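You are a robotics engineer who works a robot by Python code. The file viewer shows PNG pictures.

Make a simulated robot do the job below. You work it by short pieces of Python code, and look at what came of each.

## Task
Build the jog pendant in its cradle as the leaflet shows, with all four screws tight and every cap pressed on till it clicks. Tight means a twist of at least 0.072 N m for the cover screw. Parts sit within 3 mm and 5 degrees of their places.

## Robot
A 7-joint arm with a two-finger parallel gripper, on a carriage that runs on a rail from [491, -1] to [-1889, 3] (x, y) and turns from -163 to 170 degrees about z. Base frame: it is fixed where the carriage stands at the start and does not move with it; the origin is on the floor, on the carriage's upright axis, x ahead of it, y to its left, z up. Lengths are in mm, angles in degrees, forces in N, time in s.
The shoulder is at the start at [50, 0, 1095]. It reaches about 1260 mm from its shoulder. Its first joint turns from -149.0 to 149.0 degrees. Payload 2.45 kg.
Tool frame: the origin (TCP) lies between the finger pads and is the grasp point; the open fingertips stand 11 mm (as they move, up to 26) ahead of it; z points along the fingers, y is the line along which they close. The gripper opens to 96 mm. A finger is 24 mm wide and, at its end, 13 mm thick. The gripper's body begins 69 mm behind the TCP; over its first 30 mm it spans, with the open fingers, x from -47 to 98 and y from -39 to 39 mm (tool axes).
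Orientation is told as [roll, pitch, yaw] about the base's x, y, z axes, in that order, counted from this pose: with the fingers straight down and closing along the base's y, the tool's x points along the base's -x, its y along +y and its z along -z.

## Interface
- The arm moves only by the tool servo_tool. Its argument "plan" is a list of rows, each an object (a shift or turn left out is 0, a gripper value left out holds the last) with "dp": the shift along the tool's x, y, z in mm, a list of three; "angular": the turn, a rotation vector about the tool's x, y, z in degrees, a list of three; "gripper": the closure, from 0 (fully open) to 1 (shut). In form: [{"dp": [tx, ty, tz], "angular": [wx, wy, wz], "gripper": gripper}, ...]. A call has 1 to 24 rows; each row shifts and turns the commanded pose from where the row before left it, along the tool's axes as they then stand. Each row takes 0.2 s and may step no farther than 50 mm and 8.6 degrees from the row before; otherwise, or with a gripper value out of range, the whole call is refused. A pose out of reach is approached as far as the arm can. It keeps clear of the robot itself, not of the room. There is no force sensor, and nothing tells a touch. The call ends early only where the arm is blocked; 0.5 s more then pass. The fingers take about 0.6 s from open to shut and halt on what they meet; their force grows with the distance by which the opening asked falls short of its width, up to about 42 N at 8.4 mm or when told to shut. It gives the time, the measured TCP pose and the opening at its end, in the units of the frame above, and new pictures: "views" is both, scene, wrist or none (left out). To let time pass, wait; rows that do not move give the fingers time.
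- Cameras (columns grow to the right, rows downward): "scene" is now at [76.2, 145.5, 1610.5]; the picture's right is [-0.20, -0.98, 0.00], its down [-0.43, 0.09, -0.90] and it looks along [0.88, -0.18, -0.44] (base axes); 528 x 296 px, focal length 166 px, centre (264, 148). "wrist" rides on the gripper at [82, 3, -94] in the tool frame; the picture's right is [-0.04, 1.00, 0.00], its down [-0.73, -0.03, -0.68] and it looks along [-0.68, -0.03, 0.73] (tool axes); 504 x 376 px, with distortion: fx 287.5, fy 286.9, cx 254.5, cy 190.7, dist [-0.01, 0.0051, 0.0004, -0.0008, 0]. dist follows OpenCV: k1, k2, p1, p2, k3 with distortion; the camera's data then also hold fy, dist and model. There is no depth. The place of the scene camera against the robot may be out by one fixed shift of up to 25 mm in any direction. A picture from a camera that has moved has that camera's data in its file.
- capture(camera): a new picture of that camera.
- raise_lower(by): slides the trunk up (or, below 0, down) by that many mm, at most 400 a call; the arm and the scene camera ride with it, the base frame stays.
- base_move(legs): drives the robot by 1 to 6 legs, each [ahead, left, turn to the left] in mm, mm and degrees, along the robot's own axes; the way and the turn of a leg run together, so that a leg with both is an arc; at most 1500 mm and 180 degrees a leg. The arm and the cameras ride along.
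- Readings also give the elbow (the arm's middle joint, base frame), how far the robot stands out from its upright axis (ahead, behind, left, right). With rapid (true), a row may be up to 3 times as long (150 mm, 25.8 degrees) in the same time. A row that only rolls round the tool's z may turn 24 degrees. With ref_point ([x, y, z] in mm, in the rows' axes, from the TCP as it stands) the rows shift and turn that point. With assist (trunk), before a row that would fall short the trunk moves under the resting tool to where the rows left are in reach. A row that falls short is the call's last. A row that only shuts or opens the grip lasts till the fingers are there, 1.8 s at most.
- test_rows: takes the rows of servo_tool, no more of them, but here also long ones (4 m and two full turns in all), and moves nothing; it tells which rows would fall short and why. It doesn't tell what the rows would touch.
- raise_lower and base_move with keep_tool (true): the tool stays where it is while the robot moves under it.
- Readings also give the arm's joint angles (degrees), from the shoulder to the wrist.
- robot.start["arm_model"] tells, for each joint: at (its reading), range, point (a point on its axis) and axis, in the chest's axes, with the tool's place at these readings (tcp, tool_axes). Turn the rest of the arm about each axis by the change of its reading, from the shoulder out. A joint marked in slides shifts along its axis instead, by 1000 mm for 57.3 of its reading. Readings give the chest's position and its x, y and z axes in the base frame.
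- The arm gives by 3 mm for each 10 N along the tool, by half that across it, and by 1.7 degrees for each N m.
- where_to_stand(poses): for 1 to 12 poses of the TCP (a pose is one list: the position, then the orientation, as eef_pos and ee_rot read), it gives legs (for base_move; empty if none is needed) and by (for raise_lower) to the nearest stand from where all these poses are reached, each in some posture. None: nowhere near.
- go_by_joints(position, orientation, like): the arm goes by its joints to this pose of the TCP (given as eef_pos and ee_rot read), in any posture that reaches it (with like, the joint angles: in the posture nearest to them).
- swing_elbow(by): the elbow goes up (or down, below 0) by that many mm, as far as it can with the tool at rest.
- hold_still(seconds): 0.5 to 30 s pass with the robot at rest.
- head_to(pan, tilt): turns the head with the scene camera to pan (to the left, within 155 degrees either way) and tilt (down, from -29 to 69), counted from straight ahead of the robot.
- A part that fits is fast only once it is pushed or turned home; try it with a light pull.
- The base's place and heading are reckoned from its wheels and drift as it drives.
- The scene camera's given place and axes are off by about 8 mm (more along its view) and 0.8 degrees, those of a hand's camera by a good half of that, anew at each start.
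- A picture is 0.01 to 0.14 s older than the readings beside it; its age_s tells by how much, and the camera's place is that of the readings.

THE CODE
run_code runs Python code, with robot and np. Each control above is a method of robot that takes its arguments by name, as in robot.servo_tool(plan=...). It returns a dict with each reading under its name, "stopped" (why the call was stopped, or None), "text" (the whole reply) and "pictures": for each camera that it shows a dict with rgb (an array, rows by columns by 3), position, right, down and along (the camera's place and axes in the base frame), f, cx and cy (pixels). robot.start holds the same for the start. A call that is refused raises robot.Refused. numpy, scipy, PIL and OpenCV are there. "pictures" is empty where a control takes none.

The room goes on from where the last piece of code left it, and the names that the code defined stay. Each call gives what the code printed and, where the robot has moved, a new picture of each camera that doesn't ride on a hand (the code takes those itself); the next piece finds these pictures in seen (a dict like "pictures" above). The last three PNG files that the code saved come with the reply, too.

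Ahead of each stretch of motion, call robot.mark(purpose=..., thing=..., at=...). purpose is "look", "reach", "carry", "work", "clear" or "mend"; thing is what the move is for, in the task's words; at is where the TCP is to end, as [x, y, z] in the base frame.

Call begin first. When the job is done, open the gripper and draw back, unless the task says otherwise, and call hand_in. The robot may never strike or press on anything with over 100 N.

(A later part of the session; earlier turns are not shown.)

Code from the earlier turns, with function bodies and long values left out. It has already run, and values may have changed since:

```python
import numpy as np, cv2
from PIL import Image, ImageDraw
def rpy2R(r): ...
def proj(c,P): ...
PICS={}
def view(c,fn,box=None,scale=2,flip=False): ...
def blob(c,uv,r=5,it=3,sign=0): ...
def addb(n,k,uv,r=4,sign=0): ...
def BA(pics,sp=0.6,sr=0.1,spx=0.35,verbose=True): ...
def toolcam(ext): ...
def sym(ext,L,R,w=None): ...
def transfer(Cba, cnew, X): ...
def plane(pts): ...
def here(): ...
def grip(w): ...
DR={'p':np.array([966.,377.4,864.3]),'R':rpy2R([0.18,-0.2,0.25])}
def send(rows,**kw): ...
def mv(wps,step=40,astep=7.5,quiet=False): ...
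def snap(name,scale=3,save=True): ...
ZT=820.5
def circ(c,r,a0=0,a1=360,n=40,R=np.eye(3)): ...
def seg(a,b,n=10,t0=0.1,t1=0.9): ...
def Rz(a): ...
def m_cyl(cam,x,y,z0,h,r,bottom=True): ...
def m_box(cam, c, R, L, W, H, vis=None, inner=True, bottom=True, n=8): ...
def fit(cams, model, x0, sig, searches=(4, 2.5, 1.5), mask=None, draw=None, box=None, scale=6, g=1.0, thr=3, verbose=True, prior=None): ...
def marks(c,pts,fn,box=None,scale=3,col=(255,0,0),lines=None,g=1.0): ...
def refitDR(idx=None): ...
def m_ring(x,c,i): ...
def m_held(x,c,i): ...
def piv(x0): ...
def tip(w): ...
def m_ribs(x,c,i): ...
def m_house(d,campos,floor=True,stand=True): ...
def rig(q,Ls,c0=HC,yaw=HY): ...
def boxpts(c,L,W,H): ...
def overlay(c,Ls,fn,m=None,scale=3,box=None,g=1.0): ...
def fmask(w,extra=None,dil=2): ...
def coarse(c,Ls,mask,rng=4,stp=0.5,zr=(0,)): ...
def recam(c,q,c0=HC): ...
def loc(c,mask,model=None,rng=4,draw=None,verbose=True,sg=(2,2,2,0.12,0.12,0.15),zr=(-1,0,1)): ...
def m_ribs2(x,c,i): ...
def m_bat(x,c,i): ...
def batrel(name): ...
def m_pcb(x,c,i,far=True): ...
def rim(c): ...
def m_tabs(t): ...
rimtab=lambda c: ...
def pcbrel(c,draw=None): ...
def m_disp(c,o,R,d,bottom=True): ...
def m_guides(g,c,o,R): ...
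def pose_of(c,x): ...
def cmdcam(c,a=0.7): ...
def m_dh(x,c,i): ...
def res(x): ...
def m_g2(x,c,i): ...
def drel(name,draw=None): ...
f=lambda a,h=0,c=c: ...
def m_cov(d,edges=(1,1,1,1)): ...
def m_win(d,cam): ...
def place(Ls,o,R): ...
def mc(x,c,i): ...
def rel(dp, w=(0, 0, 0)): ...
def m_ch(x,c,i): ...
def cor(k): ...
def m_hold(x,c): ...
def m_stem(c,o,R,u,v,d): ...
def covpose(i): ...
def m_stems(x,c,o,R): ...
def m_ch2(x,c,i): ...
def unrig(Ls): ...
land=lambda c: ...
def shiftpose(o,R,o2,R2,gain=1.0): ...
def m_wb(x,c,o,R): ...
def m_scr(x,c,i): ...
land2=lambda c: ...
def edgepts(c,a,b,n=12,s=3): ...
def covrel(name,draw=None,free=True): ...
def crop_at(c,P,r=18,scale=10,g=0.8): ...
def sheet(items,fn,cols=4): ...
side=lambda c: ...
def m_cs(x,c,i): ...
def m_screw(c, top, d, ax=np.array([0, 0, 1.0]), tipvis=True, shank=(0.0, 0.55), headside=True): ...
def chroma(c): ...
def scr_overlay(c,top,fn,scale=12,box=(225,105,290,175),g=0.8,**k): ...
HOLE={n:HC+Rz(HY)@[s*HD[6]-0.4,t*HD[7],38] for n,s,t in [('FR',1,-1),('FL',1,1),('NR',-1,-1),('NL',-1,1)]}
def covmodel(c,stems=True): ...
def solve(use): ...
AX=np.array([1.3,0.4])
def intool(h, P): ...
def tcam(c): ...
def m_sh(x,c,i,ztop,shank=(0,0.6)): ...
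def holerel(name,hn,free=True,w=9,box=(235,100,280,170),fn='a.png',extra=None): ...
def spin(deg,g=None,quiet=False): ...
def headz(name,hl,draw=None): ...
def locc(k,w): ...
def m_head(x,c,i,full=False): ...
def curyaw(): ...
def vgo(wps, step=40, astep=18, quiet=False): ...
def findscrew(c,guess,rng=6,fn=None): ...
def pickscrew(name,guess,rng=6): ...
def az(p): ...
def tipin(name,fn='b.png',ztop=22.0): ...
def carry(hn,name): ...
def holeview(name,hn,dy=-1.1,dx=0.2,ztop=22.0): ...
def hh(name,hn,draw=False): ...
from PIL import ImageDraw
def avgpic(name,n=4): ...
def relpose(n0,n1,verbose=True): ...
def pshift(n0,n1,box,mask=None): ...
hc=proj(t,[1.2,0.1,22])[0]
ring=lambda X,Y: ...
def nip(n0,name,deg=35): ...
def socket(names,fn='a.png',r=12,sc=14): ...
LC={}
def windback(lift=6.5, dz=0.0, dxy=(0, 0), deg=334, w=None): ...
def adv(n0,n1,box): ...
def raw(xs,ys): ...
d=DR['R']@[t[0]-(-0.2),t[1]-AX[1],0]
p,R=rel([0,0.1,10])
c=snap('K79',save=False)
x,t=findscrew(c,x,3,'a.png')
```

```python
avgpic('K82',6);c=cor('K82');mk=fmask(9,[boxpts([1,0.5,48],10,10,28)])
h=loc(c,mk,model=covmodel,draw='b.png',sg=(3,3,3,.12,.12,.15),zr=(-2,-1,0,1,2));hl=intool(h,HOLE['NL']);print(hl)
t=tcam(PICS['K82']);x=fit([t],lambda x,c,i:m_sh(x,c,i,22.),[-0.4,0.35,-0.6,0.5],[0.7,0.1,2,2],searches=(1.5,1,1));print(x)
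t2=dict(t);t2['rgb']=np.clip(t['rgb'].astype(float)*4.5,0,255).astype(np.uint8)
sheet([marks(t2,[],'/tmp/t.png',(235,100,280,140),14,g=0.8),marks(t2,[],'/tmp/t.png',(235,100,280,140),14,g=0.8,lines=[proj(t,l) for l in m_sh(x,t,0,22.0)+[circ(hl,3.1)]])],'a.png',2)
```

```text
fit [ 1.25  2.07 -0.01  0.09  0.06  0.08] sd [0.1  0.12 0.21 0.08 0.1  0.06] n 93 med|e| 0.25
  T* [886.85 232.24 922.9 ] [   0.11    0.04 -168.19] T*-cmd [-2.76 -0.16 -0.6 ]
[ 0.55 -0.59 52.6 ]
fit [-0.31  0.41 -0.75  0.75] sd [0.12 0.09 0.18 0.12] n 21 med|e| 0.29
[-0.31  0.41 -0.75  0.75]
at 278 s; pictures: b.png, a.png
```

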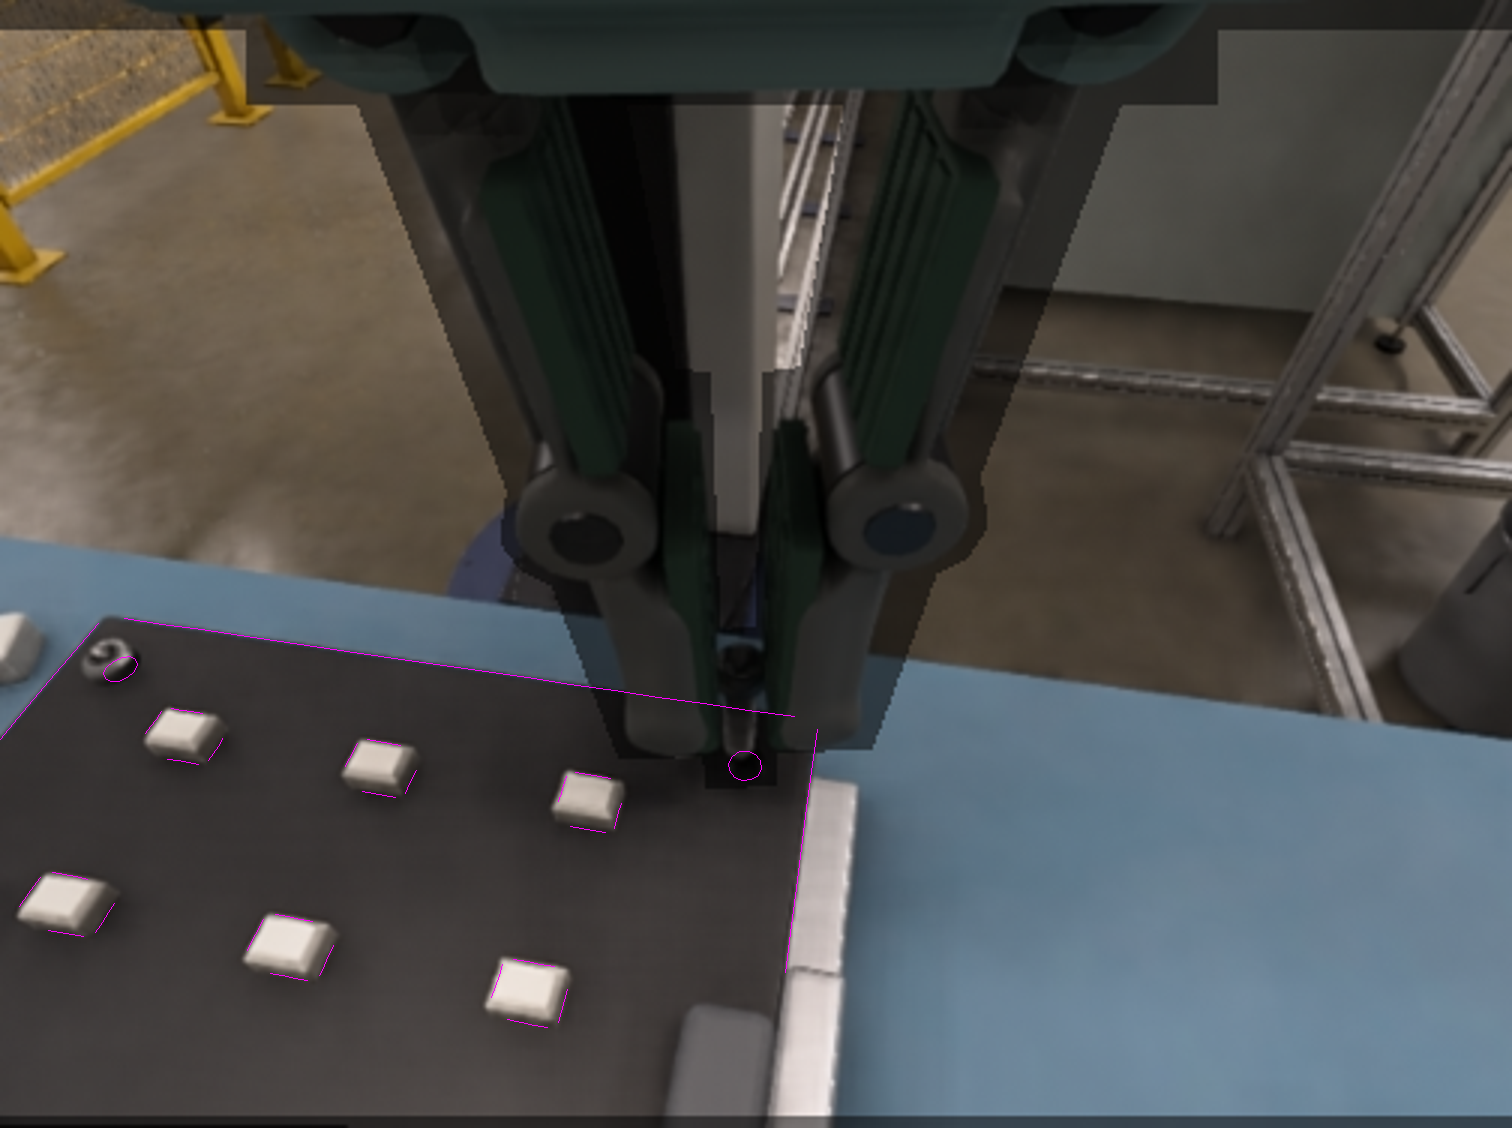

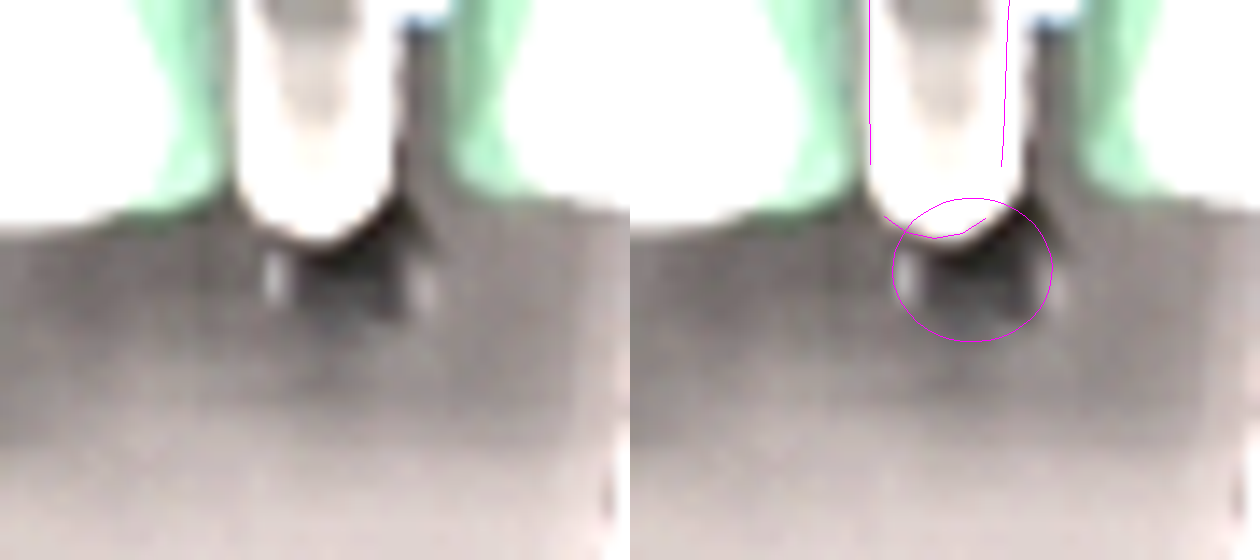

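```python
p,R=rel([1.2,-1.3,4.0]);mv([(p,R,None)])
def holeview2(name,hn,x0=(-0.3,0.4,-0.75,0.5)):
    avgpic(name,4);c=cor(name)
    h=loc(c,mk,model=covmodel,verbose=False,sg=(3,3,3,.12,.12,.15),zr=(-2,-1,0,1,2));hl=intool(h,HOLE[hn]);print('hole',hl,'T*-cmd',h['T']-c['cp'])
    t=tcam(PICS[name]);x=np.array(x0)
    t2=dict(t);t2['rgb']=np.clip(t['rgb'].astype(float)*3,0,255).astype(np.uint8)
    sheet([marks(t2,[],'/tmp/t.png',(235,105,280,150),14,g=0.8),marks(t2,[],'/tmp/t.png',(235,105,280,150),14,g=0.8,lines=[proj(t,l) for l in m_sh(x,t,0,22.0)+[circ(hl,3.1)]])],'a.png',2)
    return hl
holeview2('K83','NL')
```

```text
t 278.2 T [890.23 234.43 919.89] [   0.13   -0.14 -168.13] open 8.8 | T-cmd [-0.28  0.51  0.39] [-0.16  0.11  0.01] eef-cmd [-0.61 -0.32  0.3 ] j [-24.9, 94.2, 2.9, 2.9, 0.0, -94.3, -167.1]
hole [-0.38  0.82 48.98] T*-cmd [-2.97 -0.03 -0.21]
at 278 s; pictures: scene, a.png
```

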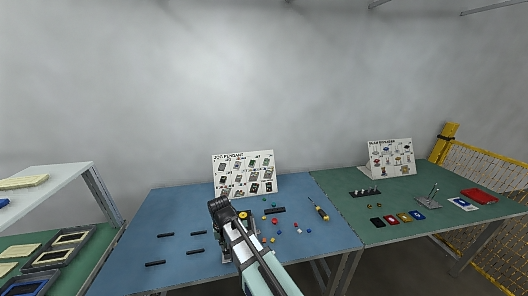

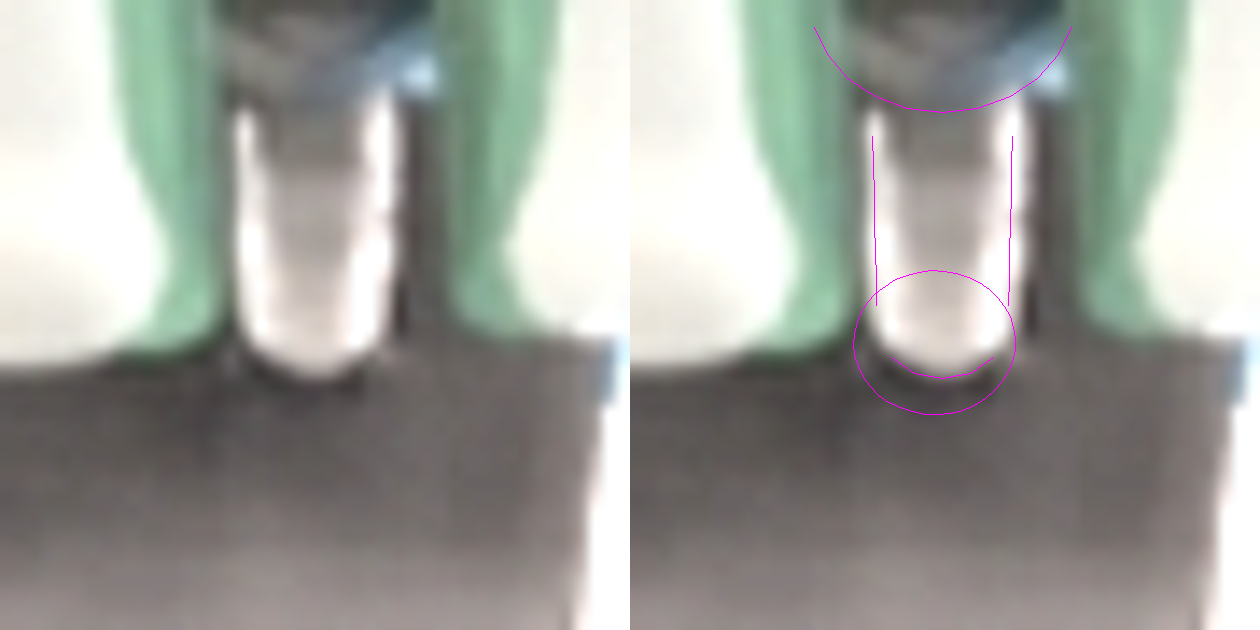

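```python
p1,R=rel([0.3,0.1,5]);p2,_=rel([0.45,0.1,11.5]);mv([(p1,R,None,2.5),(p2,R,None,3)])
holeview2('K84','NL')
```

```text
t 279.6 T [889.12 233.75 911.71] [   0.07    0.06 -168.1 ] open 8.8 | T-cmd [-1.85 -0.16  3.71] [-0.06 -0.07  0.04] eef-cmd [-1.27  0.09  3.6 ] j [-24.9, 93.3, 2.9, 2.9, 0.0, -93.3, -167.0]
hole [-0.69  1.34 40.35] T*-cmd [-3.31  0.47  2.71]
at 280 s; pictures: scene, a.png
```

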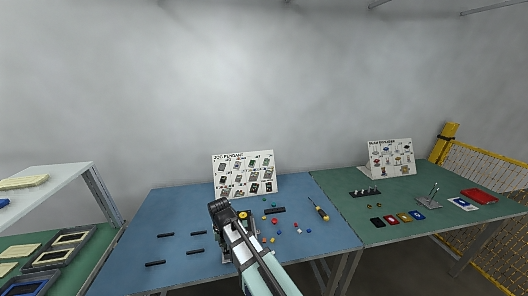

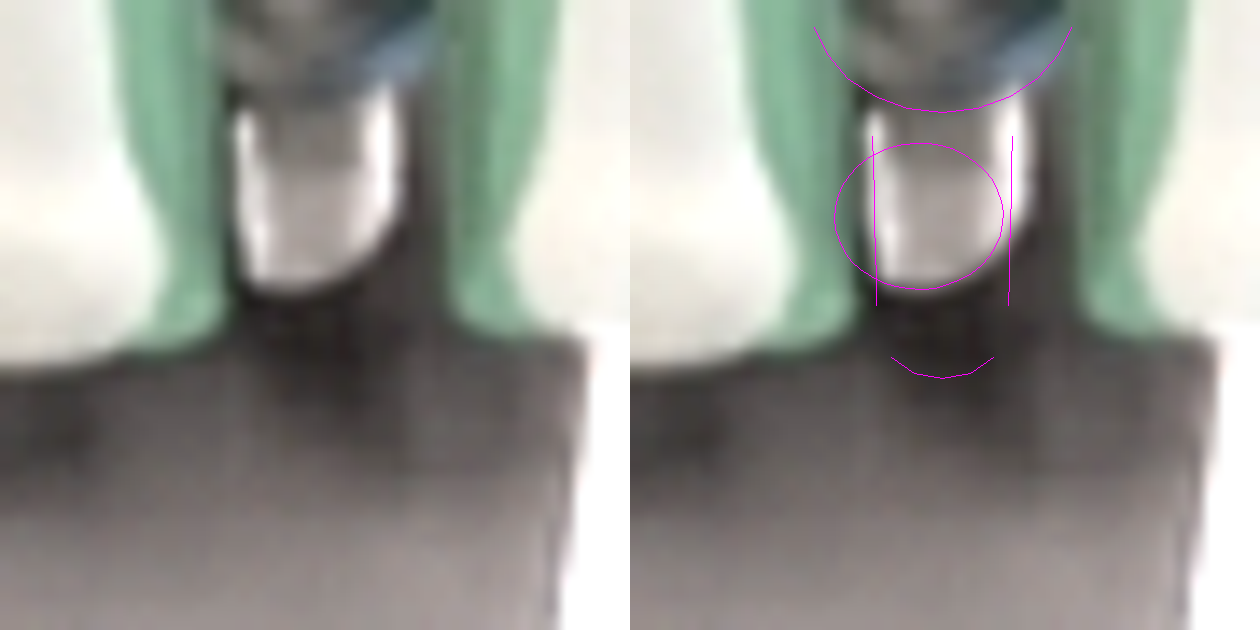

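```python
p,R=rel([0,0,-4.0]);p1,_=rel([0.2,1.1,-4.0]);p2,_=rel([0.2,1.1,0.]);mv([(p,R,None),(p1,R,None),(p1,R,None),(p2,R,None,2)])
holeview2('K85','NL')
```

```text
t 281.0 T [889.29 233.21 908.36] [   0.14   -0.12 -168.05] open 8.8 | T-cmd [-2.1   0.34  0.36] [-0.16  0.08  0.09] eef-cmd [-0.29  0.12  1.3 ] j [-24.7, 93.0, 2.9, 2.9, 0.0, -93.1, -167.2]
hole [-0.88  0.21 37.57] T*-cmd [-3.23  0.49 -0.06]
at 281 s; pictures: scene, a.png
```

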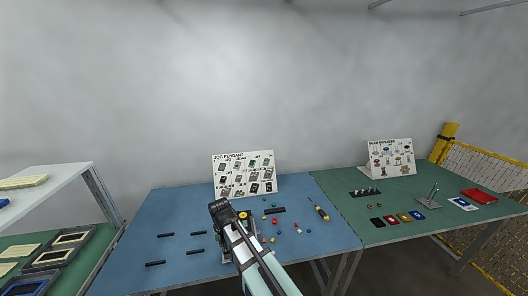

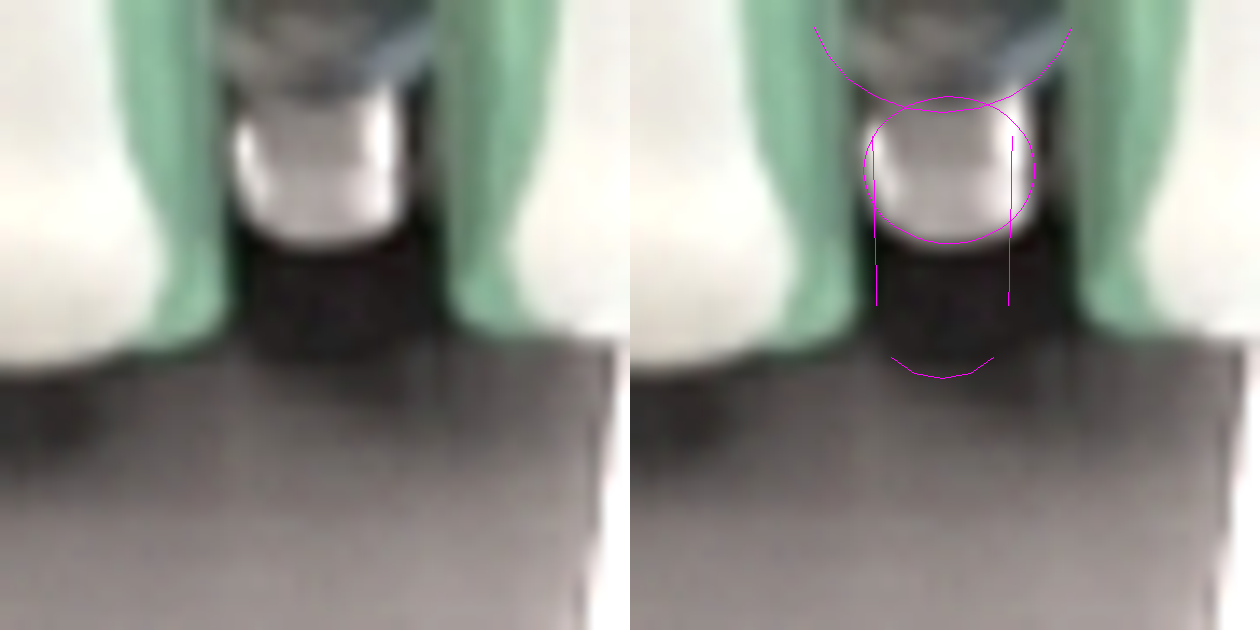

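```python
p,R=rel([0,0,9.0]);mv([(p,R,None,3)])
snap('K86',save=False);a=hh('K86','NL')
robot.mark(purpose='work',thing='cover screw',at=[889.,233.,898.])
e=np.array([-1.7,0,0]);S=DR['p']+DR['R']@e;y=curyaw()
vgo([(S-rpy2R([0,0,y-334*i/14])@e,y-334*i/14,None) for i in range(1,15)],astep=24)
avgpic('K87');b=hh('K87','NL');sheet([a,b],'a.png',2);view(PICS['K87'],'b.png',scale=2,flip=True)
```

```text
t 281.7 T [890.3  231.9  901.04] [   0.05   -0.03 -168.  ] open 8.8 | T-cmd [-1.09 -0.98  2.04] [-0.06  0.02  0.15] eef-cmd [-0.59 -0.28  2.3 ] j [-24.7, 92.3, 2.9, 2.9, 0.0, -92.4, -167.2]
K86 yaw -168 open 8.8 hole [-0.83  0.06 31.5 ] head z 23.41 y 0.75  h 8.09 cmdz 899.0
t 285.1 T [889.05 234.69 900.5 ] [   0.12   -0.07 -141.85] open 8.8 | T-cmd [-2.02  1.12  1.5 ] [-0.14 -0.01  0.3 ] j [-24.9, 92.2, 2.9, 2.9, -0.1, -92.3, 166.7]
K87 yaw -142 open 8.8 hole [-1.38 -0.04 30.05] head z 24.18 y 0.42  h 5.88 cmdz 899.0
at 285 s; pictures: scene, a.png, b.png
```

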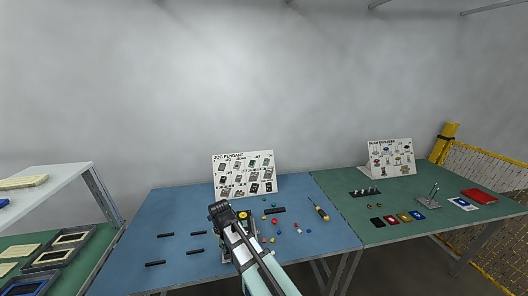

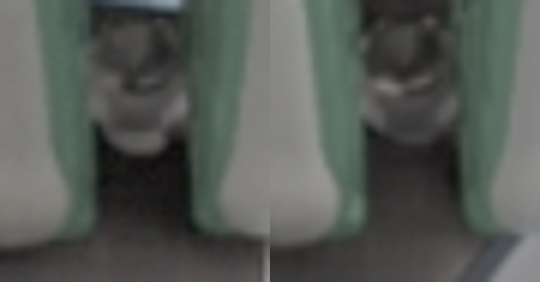

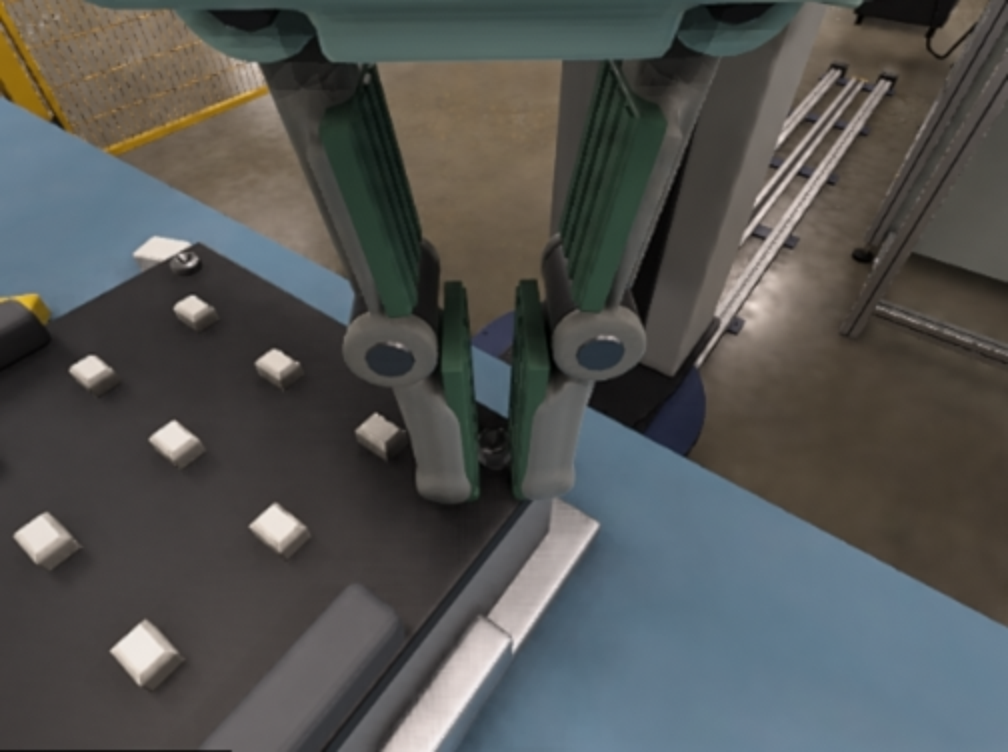

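```python
grip(14);avgpic('K88')
send([{'dp':[-1.9,0,-3]}]);windback(3.,3.2)
snap('K89',save=False);a=hh('K89','NL');sheet([hh('K88','NL'),a,hh('K66','NR')],'a.png',3)
```

```text
opening 13.7 
t 289.9 j7 -167.4 open 13.7
K89 yaw -168 open 13.7 hole [-0.98  0.86 30.2 ] head z 23.28 y 0.38  h 6.92 cmdz 898.8
K88 yaw -142 open 13.7 hole [-2.27  0.87 28.08] head z 22.09 y 0.57  h 5.99 cmdz 899.0
K66 yaw 179 open 14.1 hole [-0.84 -1.35 30.7 ] head z 24.37 y 0.11  h 6.33 cmdz 899.2
at 290 s; pictures: scene, a.png
```

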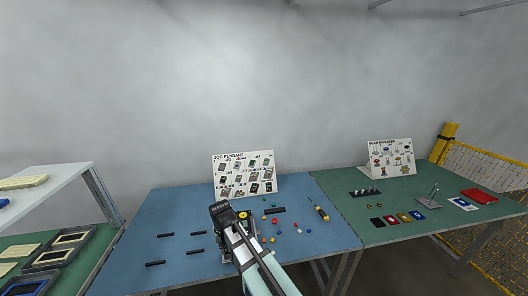

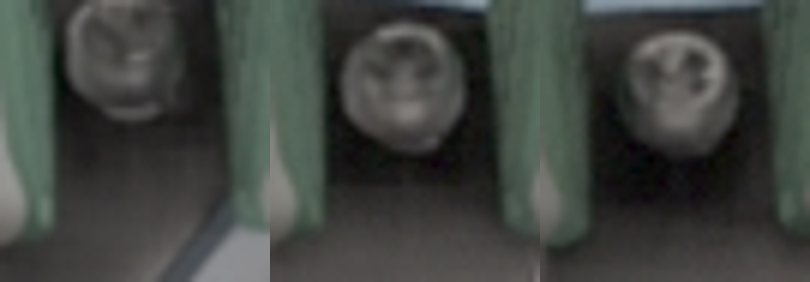

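```python
avgpic('K90',6)
ims=[]
for n in ['K86','K87','K88','K90','K63','K64','K65','K66']:
    im=marks(tcam(PICS[n]),[],'/tmp/t.png',(234,122,280,176),8,g=0.5);ImageDraw.Draw(im).text((2,2),n);ims.append(im)
sheet(ims,'a.png',4);relpose('K87','K88');relpose('K86','K90');hh('K90','NL')
```

```text
K87 -> K88 shift [ 0.97 -0.81  2.16] turn [-0.01 -0.11  0.45] n 206 med 0.291
K86 -> K90 shift [-1.8  -0.14  3.15] turn [ 0.18  0.02 -0.23] n 181 med 0.318
K90 yaw -168 open 13.7 hole [-0.99  0.88 30.19] head z 23.28 y 0.40  h 6.91 cmdz 898.8
at 290 s; pictures: a.png
```

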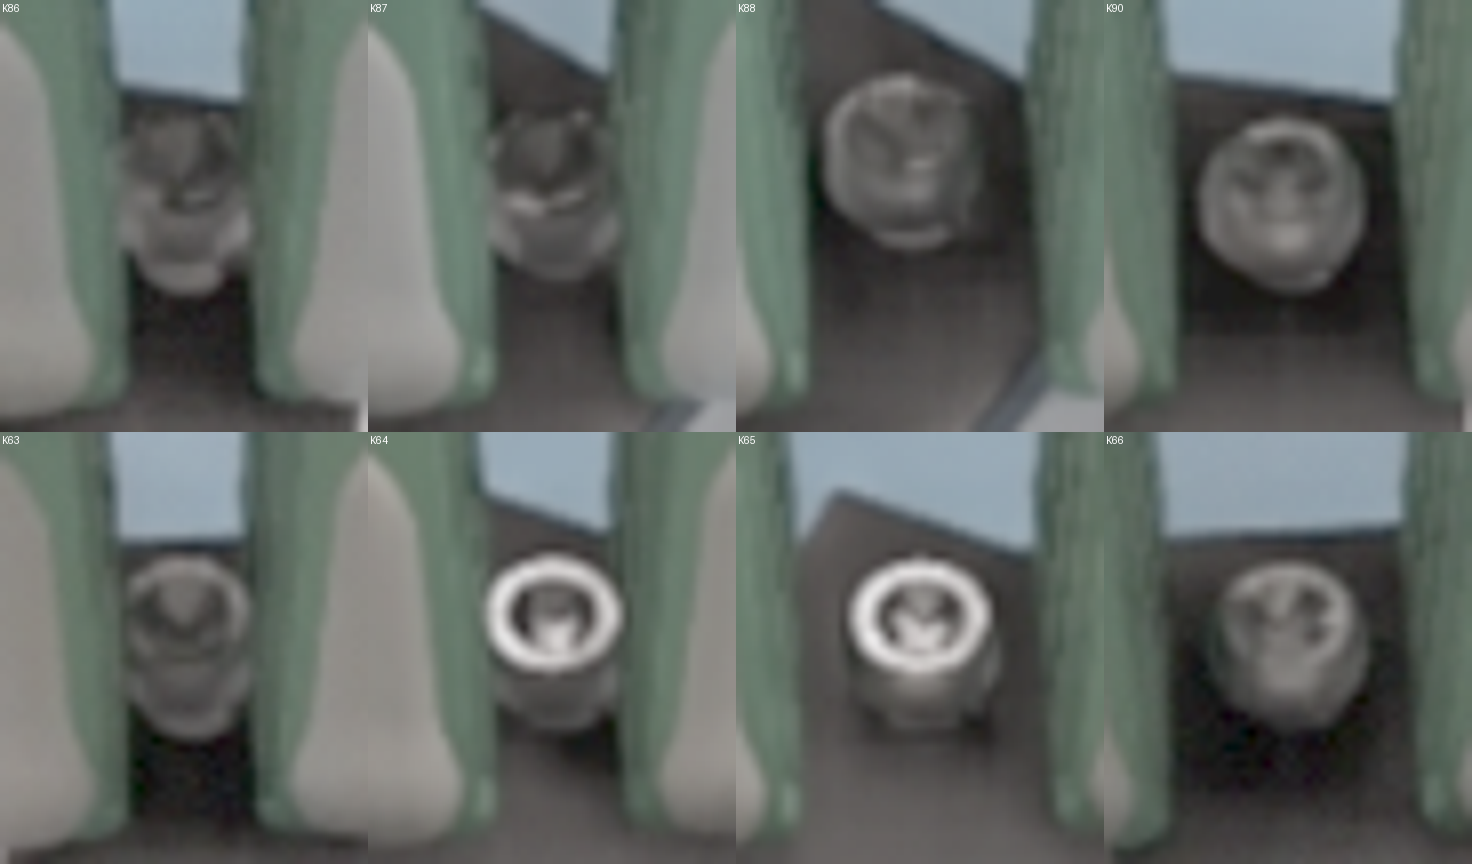

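```python
EB=(247,163,268,180)
p,R=rel([0,0,0.3]);mv([(p,R,None)]);ims=[];prev=None
for k,(nm,dz,lift) in enumerate([('K91',None,0),('K92',0.6,6.5),('K93',0.6,7.5)]):
    if dz is not None: grip(14);windback(lift,dz)
    r=grip(0);snap(nm+'s',save=False);ims.append(hh(nm+'s','NL'))
    if r['opening']<7.5: print('lost');break
    spin(334);avgpic(nm);ims.append(hh(nm,'NL'))
    if prev: adv(prev,nm,EB)
    prev=nm
sheet(ims,'b.png',6);socket(['K87','K91','K92','K93'])
```

```text
t 290.1 T [887.58 233.71 898.3 ] [  -0.17    0.01 -168.02] open 13.7 | T-cmd [-1.99  1.3  -0.2 ] [0.17 0.03 0.12] eef-cmd [-1.07 -0.1  -1.3 ] j [-24.7, 92.1, 2.8, 2.8, 0.1, -92.0, -167.3]
opening 9.3 
K91s yaw -168 open 9.3 hole [ 1.02 -0.26 27.41] head z 19.82 y 0.17  h 7.59 cmdz 898.5
t 294.3 j7 166.9 open 9.3 T-cmd [-0.82  0.47 -0.51] yaw lag [-0.08 -0.14  0.05]
K91 yaw -142 open 9.3 hole [-0.   -0.11 27.75] head z 21.87 y -0.11  h 5.89 cmdz 898.5
opening 13.4 
t 298.6 j7 -167.0 open 13.4
opening 9.0 
K92s yaw -168 open 9.0 hole [ 0.6  -0.26 27.43] head z 20.59 y 0.04  h 6.84 cmdz 897.9
t 302.8 j7 167.0 open 8.7 T-cmd [-0.93 -0.69  0.48] yaw lag [-0.14  0.01  0.11]
K92 yaw -142 open 8.7 hole [-0.2  -0.04 27.59] head z 22.01 y 0.33  h 5.59 cmdz 897.9
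K91 K92 head [ 0. -0.] ref [ 0. -0.] advance px 0.0
opening 14.5 
t 307.0 j7 -167.1 open 14.5
opening 9.0 
K93s yaw -168 open 9.0 hole [ 0.7  -0.31 27.19] head z 21.00 y 0.02  h 6.19 cmdz 897.3
t 311.2 j7 166.9 open 9.0 T-cmd [-0.06  0.61  0.62] yaw lag [-0.04 -0.01  0.11]
K93 yaw -142 open 9.0 hole [-0.07 -0.01 27.73] head z 22.74 y 0.09  h 4.98 cmdz 897.3
K92 K93 head [-0.04 -0.99] ref [ 0.1  -0.38] advance px 0.61
at 311 s; pictures: scene, b.png, a.png
```

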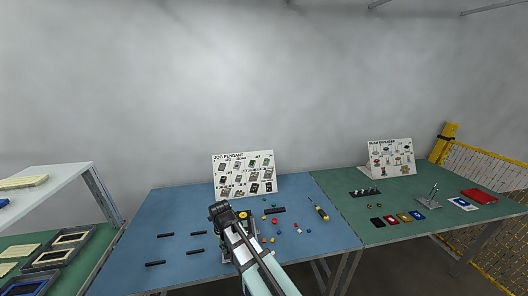

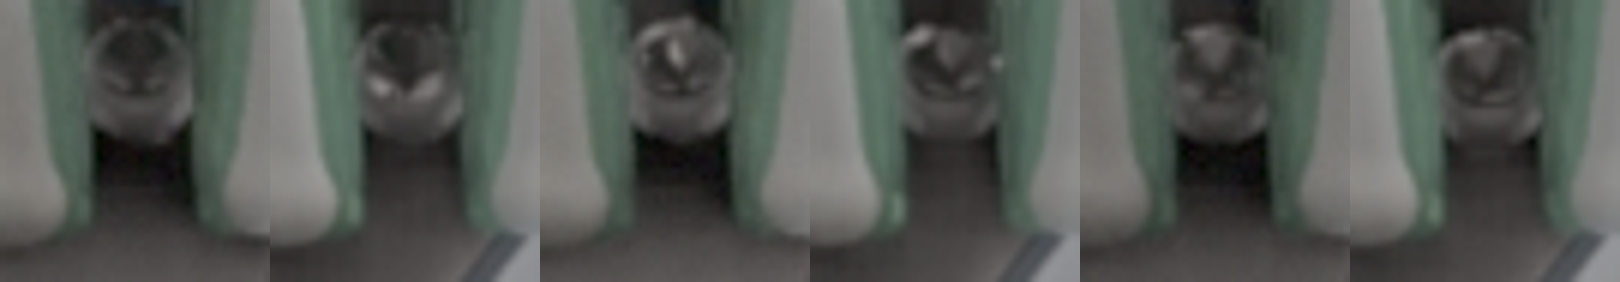

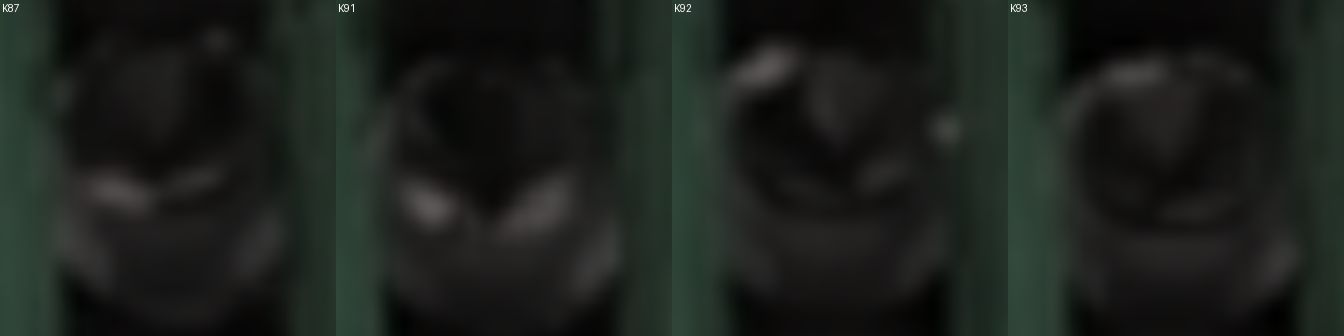

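```python
grip(14);windback(8,0.4);avgpic('K94o');a=hh('K94o','NL')
r=grip(0);snap('K94s',save=False);b=hh('K94s','NL')
if r['opening']>7.5: spin(334)
avgpic('K94');c=hh('K94','NL');adv('K93','K94',EB)
grip(14);avgpic('K95',6);relpose('K94','K95');d=hh('K95','NL')
sheet([a,b,c,d],'b.png',4)
def socket(names,fn='a.png',r=13,sc=13,g=0.5):
    ims=[]
    for n in names:
        a=(255*np.clip(PICS[n]['rgb']/150.,0,1)**0.7).astype(np.uint8)
        M=np.array([[-1/sc,0,hc[0]+r],[0,-1/sc,hc[1]+r-1]])
        im=Image.fromarray(cv2.warpAffine(a,M,(2*r*sc,2*r*sc),flags=cv2.INTER_CUBIC|cv2.WARP_INVERSE_MAP));ImageDraw.Draw(im).text((2,2),n);ims.append(im)
    sheet(ims,fn,min(len(ims),4))
socket(['K87','K91','K92','K93','K94','K95'])
```

```text
opening 13.0 
t 315.5 j7 -167.0 open 13.6
K94o yaw -168 open 13.6 hole [ 0.51  0.49 27.41] head z 22.42 y 0.90  h 4.99 cmdz 896.9
opening 8.8 
K94s yaw -168 open 8.8 hole [ 1.   -0.27 27.09] head z 21.54 y 0.06  h 5.55 cmdz 896.9
t 319.9 j7 167.2 open 8.8 T-cmd [-0.57  0.25  0.81] yaw lag [-0.16  0.26  0.21]
K94 yaw -142 open 8.8 hole [-0.57 -0.04 27.79] head z 23.14 y 0.13  h 4.65 cmdz 896.9
K93 K94 head [-0.33  1.  ] ref [-0.14  0.27] advance px -0.74
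opening 13.2 
K94 -> K95 shift [-0.27 -0.5  -0.23] turn [-0.1   0.07  0.46] n 218 med 0.271
K95 yaw -142 open 13.2 hole [ 0.34  0.45 27.41] head z 22.36 y 0.67  h 5.06 cmdz 896.9
at 320 s; pictures: scene, b.png, a.png
```

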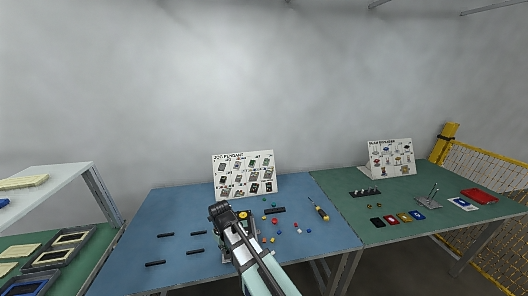

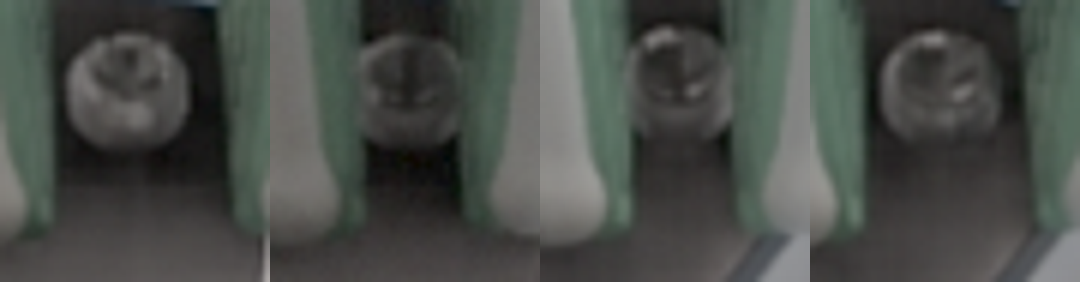

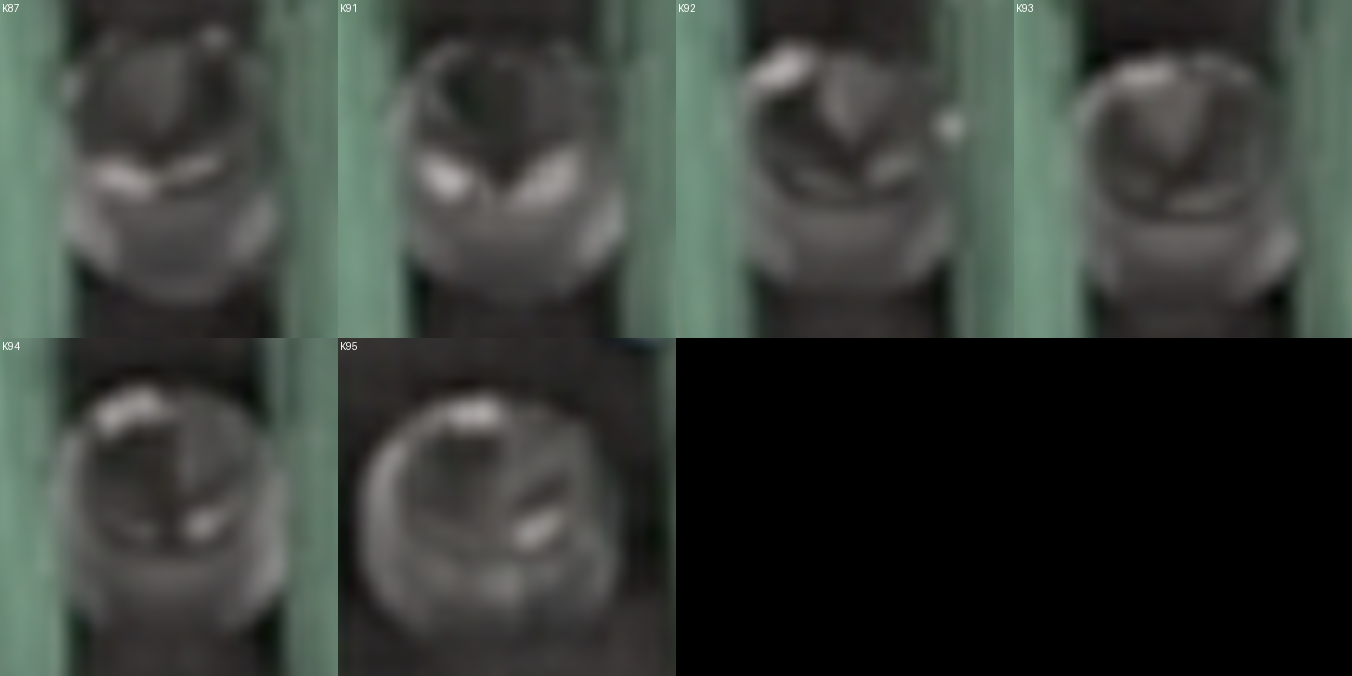

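```python
windback(8,0.,deg=40);r=grip(0);spin(40);avgpic('K96g',6);grip(14);avgpic('K96',6);relpose('K96g','K96')
socket(['K94','K96g','K95','K96'])
```

```text
t 321.7 j7 126.9 open 13.5
opening 8.9 
t 323.3 j7 166.7 open 8.9 T-cmd [-0.88  0.83  0.76] yaw lag [-0.27  0.37 -0.21]
opening 13.5 
K96g -> K96 shift [-0.08  0.04 -0.15] turn [ 0.28 -0.3   0.37] n 230 med 0.346
at 324 s; pictures: scene, a.png
```

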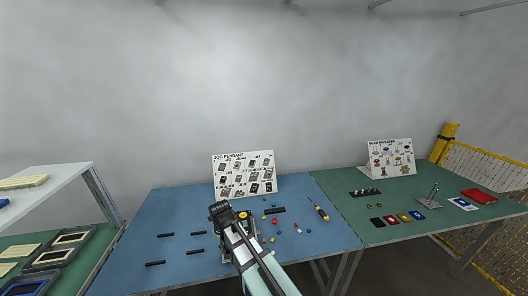

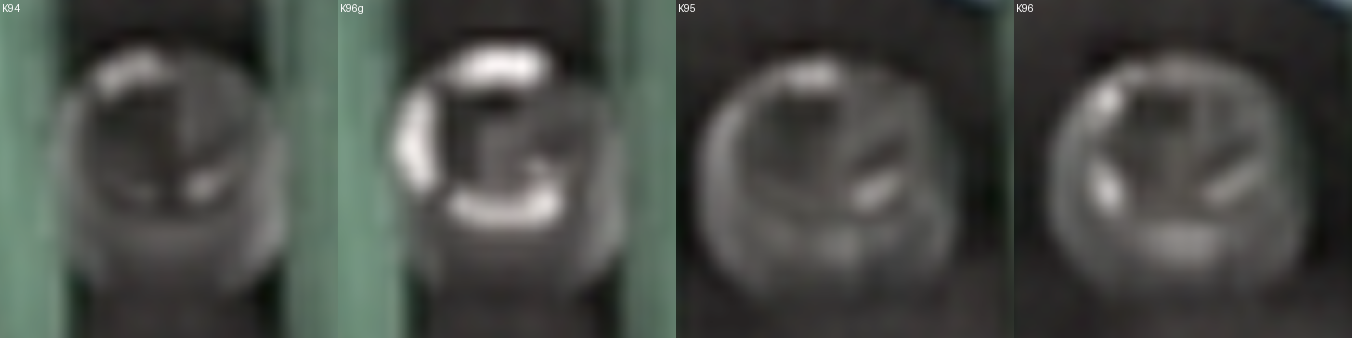

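```python
def locov(n,w=None,extra=None,draw=None,rng=4):
    c=cor(n);LC[n]=loc(c,fmask(c['op'],extra if extra is not None else [boxpts([1,0.5,48],10,10,28)]),model=covmodel,verbose=False,sg=(3,3,3,.12,.12,.15),zr=(-2,-1,0,1,2),draw=draw,rng=rng);return LC[n]
for n in ['K82','K87','K96','K94o','K76','K51','K90']: locov(n)
ims=[]
for n,hn in [('K47','FL'),('K51','FL'),('K54','FR'),('K77','FR'),('K77','NR'),('K82','NR'),('K96','NR'),('K76','NR'),('K96','NL'),('K45m','FL')]:
    c=LC[n];H=np.array(HOLE[hn])+[0.4,0,0];u,v=proj(c,H+[0,0,2])[0];r=16
    if not(8<u<496): print(n,hn,'out',u);continue
    Ls=[proj(c,l) for l in [circ(H,4.5),circ(H+[0,0,4.2],3.7)]]
    im=marks(c,[],'/tmp/t.png',(int(u-r),int(v-r),int(u+r),int(v+r)),9,g=0.55,lines=Ls);ImageDraw.Draw(im).text((2,2),n+' '+hn);ims.append(im)
sheet(ims,'a.png',5)
```

```text
at 324 s; pictures: a.png
```

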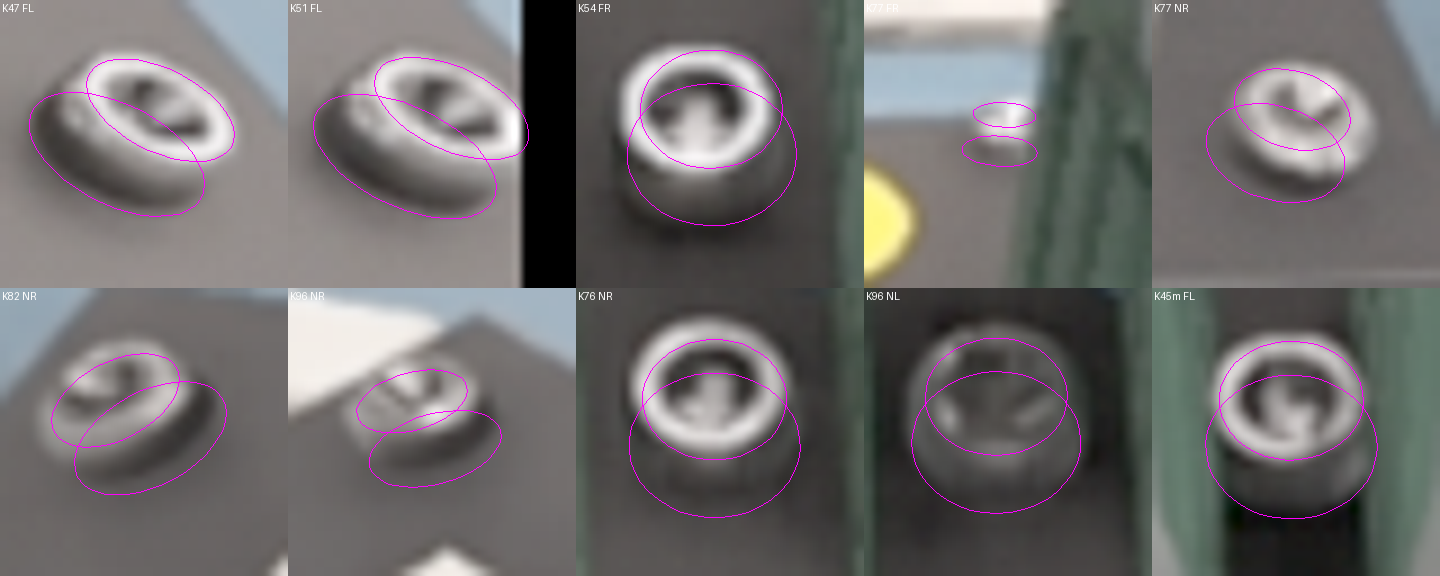

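```python
ims=[]
for n,hn in [('K77','NL'),('K59','NL'),('K62','NL'),('K77','NR'),('K82','NR'),('K96','NR'),('K76','NR'),('K47','FL')]:
    c=LC[n];H=np.array(HOLE[hn]);u,v=proj(c,H+[0,0,1])[0];r=30
    if not(8<u<496): print(n,hn,'out',u);continue
    Ls=[proj(c,l) for l in rig(np.zeros(6),covmodel(c))]
    im=marks(c,[],'/tmp/t.png',(int(u-r),int(v-r),int(u+r),int(v+r)),6,g=0.55,lines=Ls);ImageDraw.Draw(im).text((2,2),n+' '+hn);ims.append(im)
sheet(ims,'a.png',4)
```

```text
at 324 s; pictures: a.png
```

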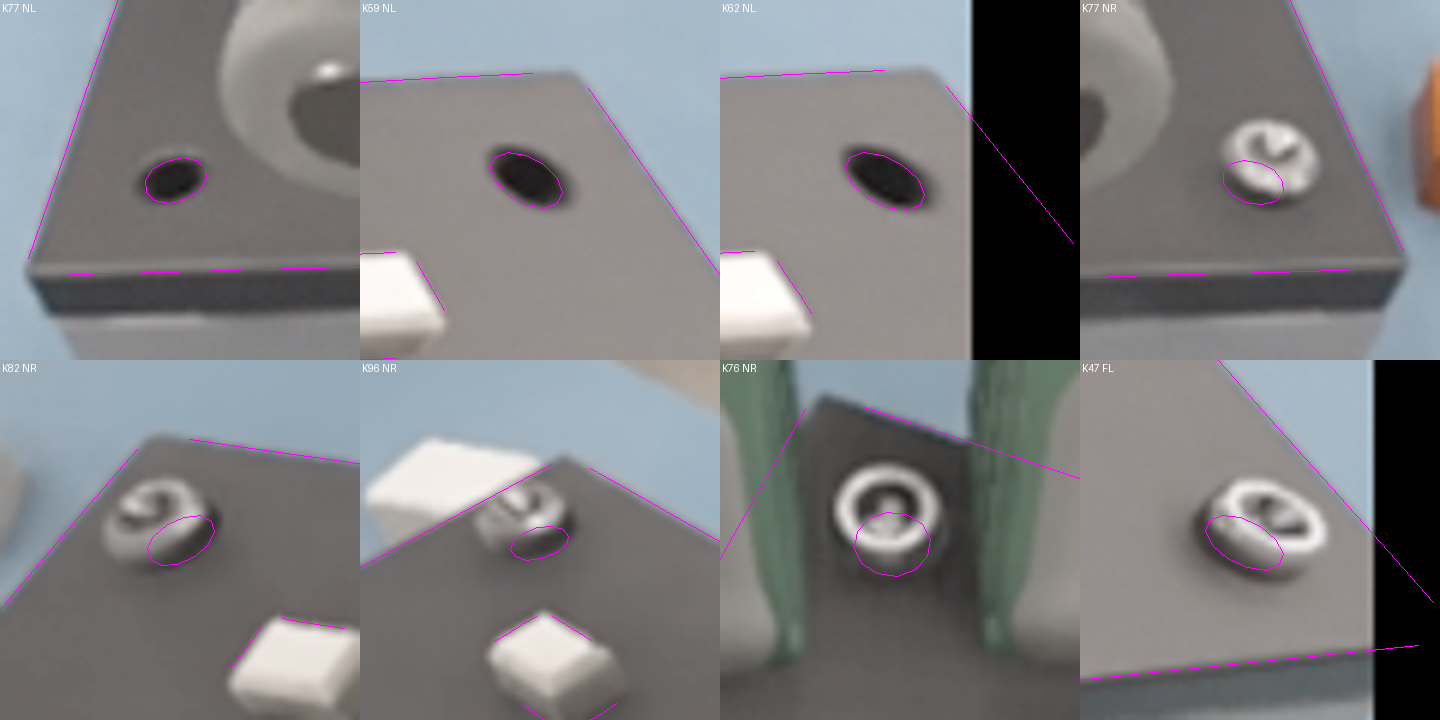

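```python
def headfit(names,hn,fn,x0=(0,0,4.3)):
    H=np.array(HOLE[hn]);cs=[LC[n] for n in names]
    def m(x,c,i):
        o=H+x;d=c['position']-o;a=np.degrees(np.arctan2(d[1],d[0]))
        return [circ(o,2.75,a-70,a+70,10),circ(o,3.95,a+120,a+240,10),circ(o-[0,0,1.6],4.5,a+70,a+115,5),circ(o-[0,0,1.6],4.5,a-115,a-70,5)]
    return fit(cs,m,x0,[1,1,1],searches=(1.5,1,1),draw=fn,scale=8,g=0.55)
headfit(['K77','K82','K96','K76'],'NR','a.png',(-0.1,-0.6,4.4));headfit(['K47','K51','K45m','K46'] if locov('K46') else 0,'FL','b.png',(0.4,0,4.2))
```

```text
fit [ 0.06 -0.68  4.8 ] sd [0.04 0.06 0.06] n 108 med|e| 0.27
fit [0.19 0.05 4.25] sd [0.06 0.05 0.06] n 84 med|e| 0.21
at 324 s; pictures: a.png, b.png
```

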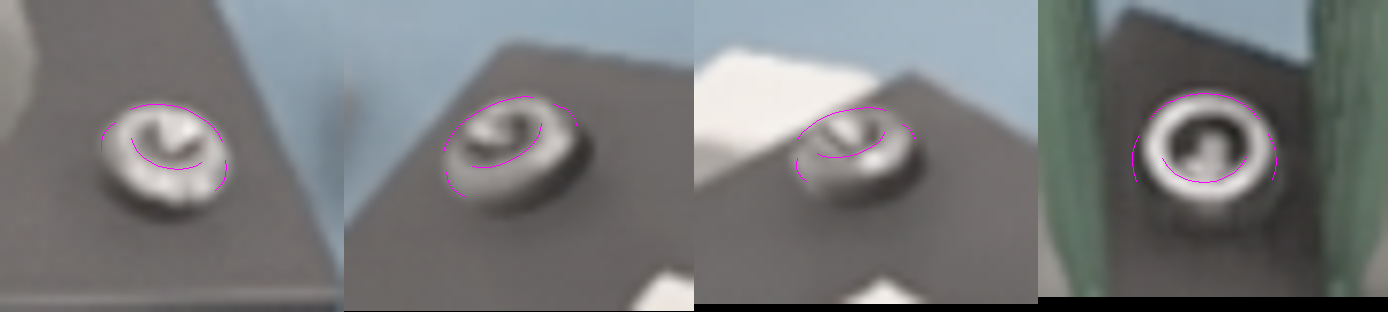

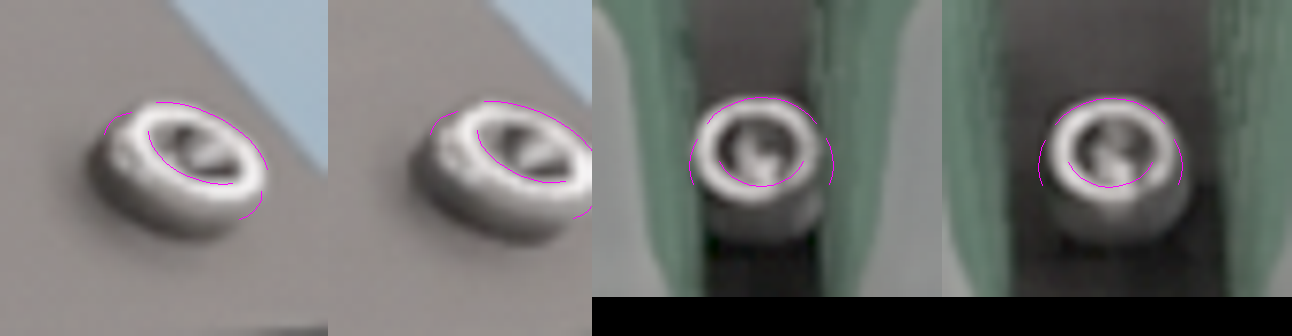

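```python
CAP={'white1':(860,20),'yellow1':(925,10),'orange':(928,52),'blue1':(963,-35),'yellow2':(1070,26),'red':(985,-155),'white2':(945,-165),'blue2':(940,-215),'green':(1222,-3)}
def m_cap(c,x,dims,z0=None,rc=0.0):
    z0=ZT if z0 is None else z0
    return m_cap3(c,np.array([x[0],x[1],z0]),Rz(x[2]),dims)
def m_cap3(c,o,R,dims,n=5):
    L,W,H=dims[:3];sg=np.array([[1,1],[-1,1],[-1,-1],[1,-1]]);B=o+np.c_[sg*[L/2,W/2],np.zeros(4)]@R.T;T=B+H*R[:,2]
    N=[R[:,1],-R[:,0],-R[:,1],R[:,0]];vis=[(c['position']-B[i])@N[i]>0 for i in range(4)];out=[]
    for i in range(4):
        j=(i+1)%4
        out.append(seg(B[i],B[j],n,0.15,0.85) if vis[i] else seg(T[i],T[j],n,0.15,0.85))
        if vis[i]!=vis[i-1]: out.append(seg(B[i],T[i],3,0.2,0.8))
    return out
def capsearch(c,g,dims,rng=6,z0=None,mask=None,yaws=range(0,180,6),ch=False):
    im=cv2.GaussianBlur(np.sqrt(c['rgb'].astype(np.float32)/255)*255,(0,0),1.0);gx=cv2.Sobel(im,-1,1,0)/8;gy=cv2.Sobel(im,-1,0,1)/8
    D=np.array([[a,b,0] for a in np.arange(-rng,rng+.01,0.75) for b in np.arange(-rng,rng+.01,0.75)]);best=(-1,)
    for yw in yaws:
        Ls=m_cap(c,[g[0],g[1],yw],dims,z0);M=np.vstack([(l[1:]+l[:-1])/2 for l in Ls]);T=np.vstack([l[1:]-l[:-1] for l in Ls])
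        m=proj(c,M);t=proj(c,M+T*0.01)-m;t/=np.linalg.norm(t,axis=1)[:,None]
        mm=proj(c,(M[None]+D[:,None]).reshape(-1,3)).reshape(len(D),-1,2).astype(np.float32)
        a=cv2.remap(gx,mm[...,0],mm[...,1],cv2.INTER_LINEAR);b=cv2.remap(gy,mm[...,0],mm[...,1],cv2.INTER_LINEAR)
        s=np.sqrt(np.linalg.norm(-a*t[None,:,1:2]+b*t[None,:,:1],axis=2)).mean(1);k=s.argmax()
        if s[k]>best[0]: best=(s[k],g[0]+D[k,0],g[1]+D[k,1],yw)
    return np.array(best[1:])
CP={}
for k,fn,names in [('white1','a.png',['K76','K59','K77','K54']),('yellow1','b.png',['K76','K77','K54','K47']),('orange','c.png',['K76','K77','K54'])]:
    cs=[LC[n] for n in names];q=capsearch(cs[0],CAP[k],(23,17,12),8)
    x=fit(cs,lambda x,c,i:m_cap(c,x,x[3:6],x[6]),[*q,23,17,12,ZT],[3,3,8,2,2,2,1],searches=(2.5,1.5,1),draw=fn,scale=6);CP[k]=x[:3]
```

```text
fit [864.1   25.85 110.15  22.49  16.41  11.42 820.16] sd [0.09 0.09 0.64 0.16 0.22 0.25 0.19] n 91 med|e| 0.46
fit [925.63   9.54 138.44  19.58  14.8   11.37 819.99] sd [0.09 0.08 0.63 0.21 0.16 0.2  0.15] n 85 med|e| 0.15
fit [934.31  49.45 161.59  21.86  15.62   9.83 820.97] sd [0.07 0.09 0.62 0.16 0.19 0.28 0.18] n 67 med|e| 0.18
at 324 s; pictures: a.png, b.png, c.png
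```

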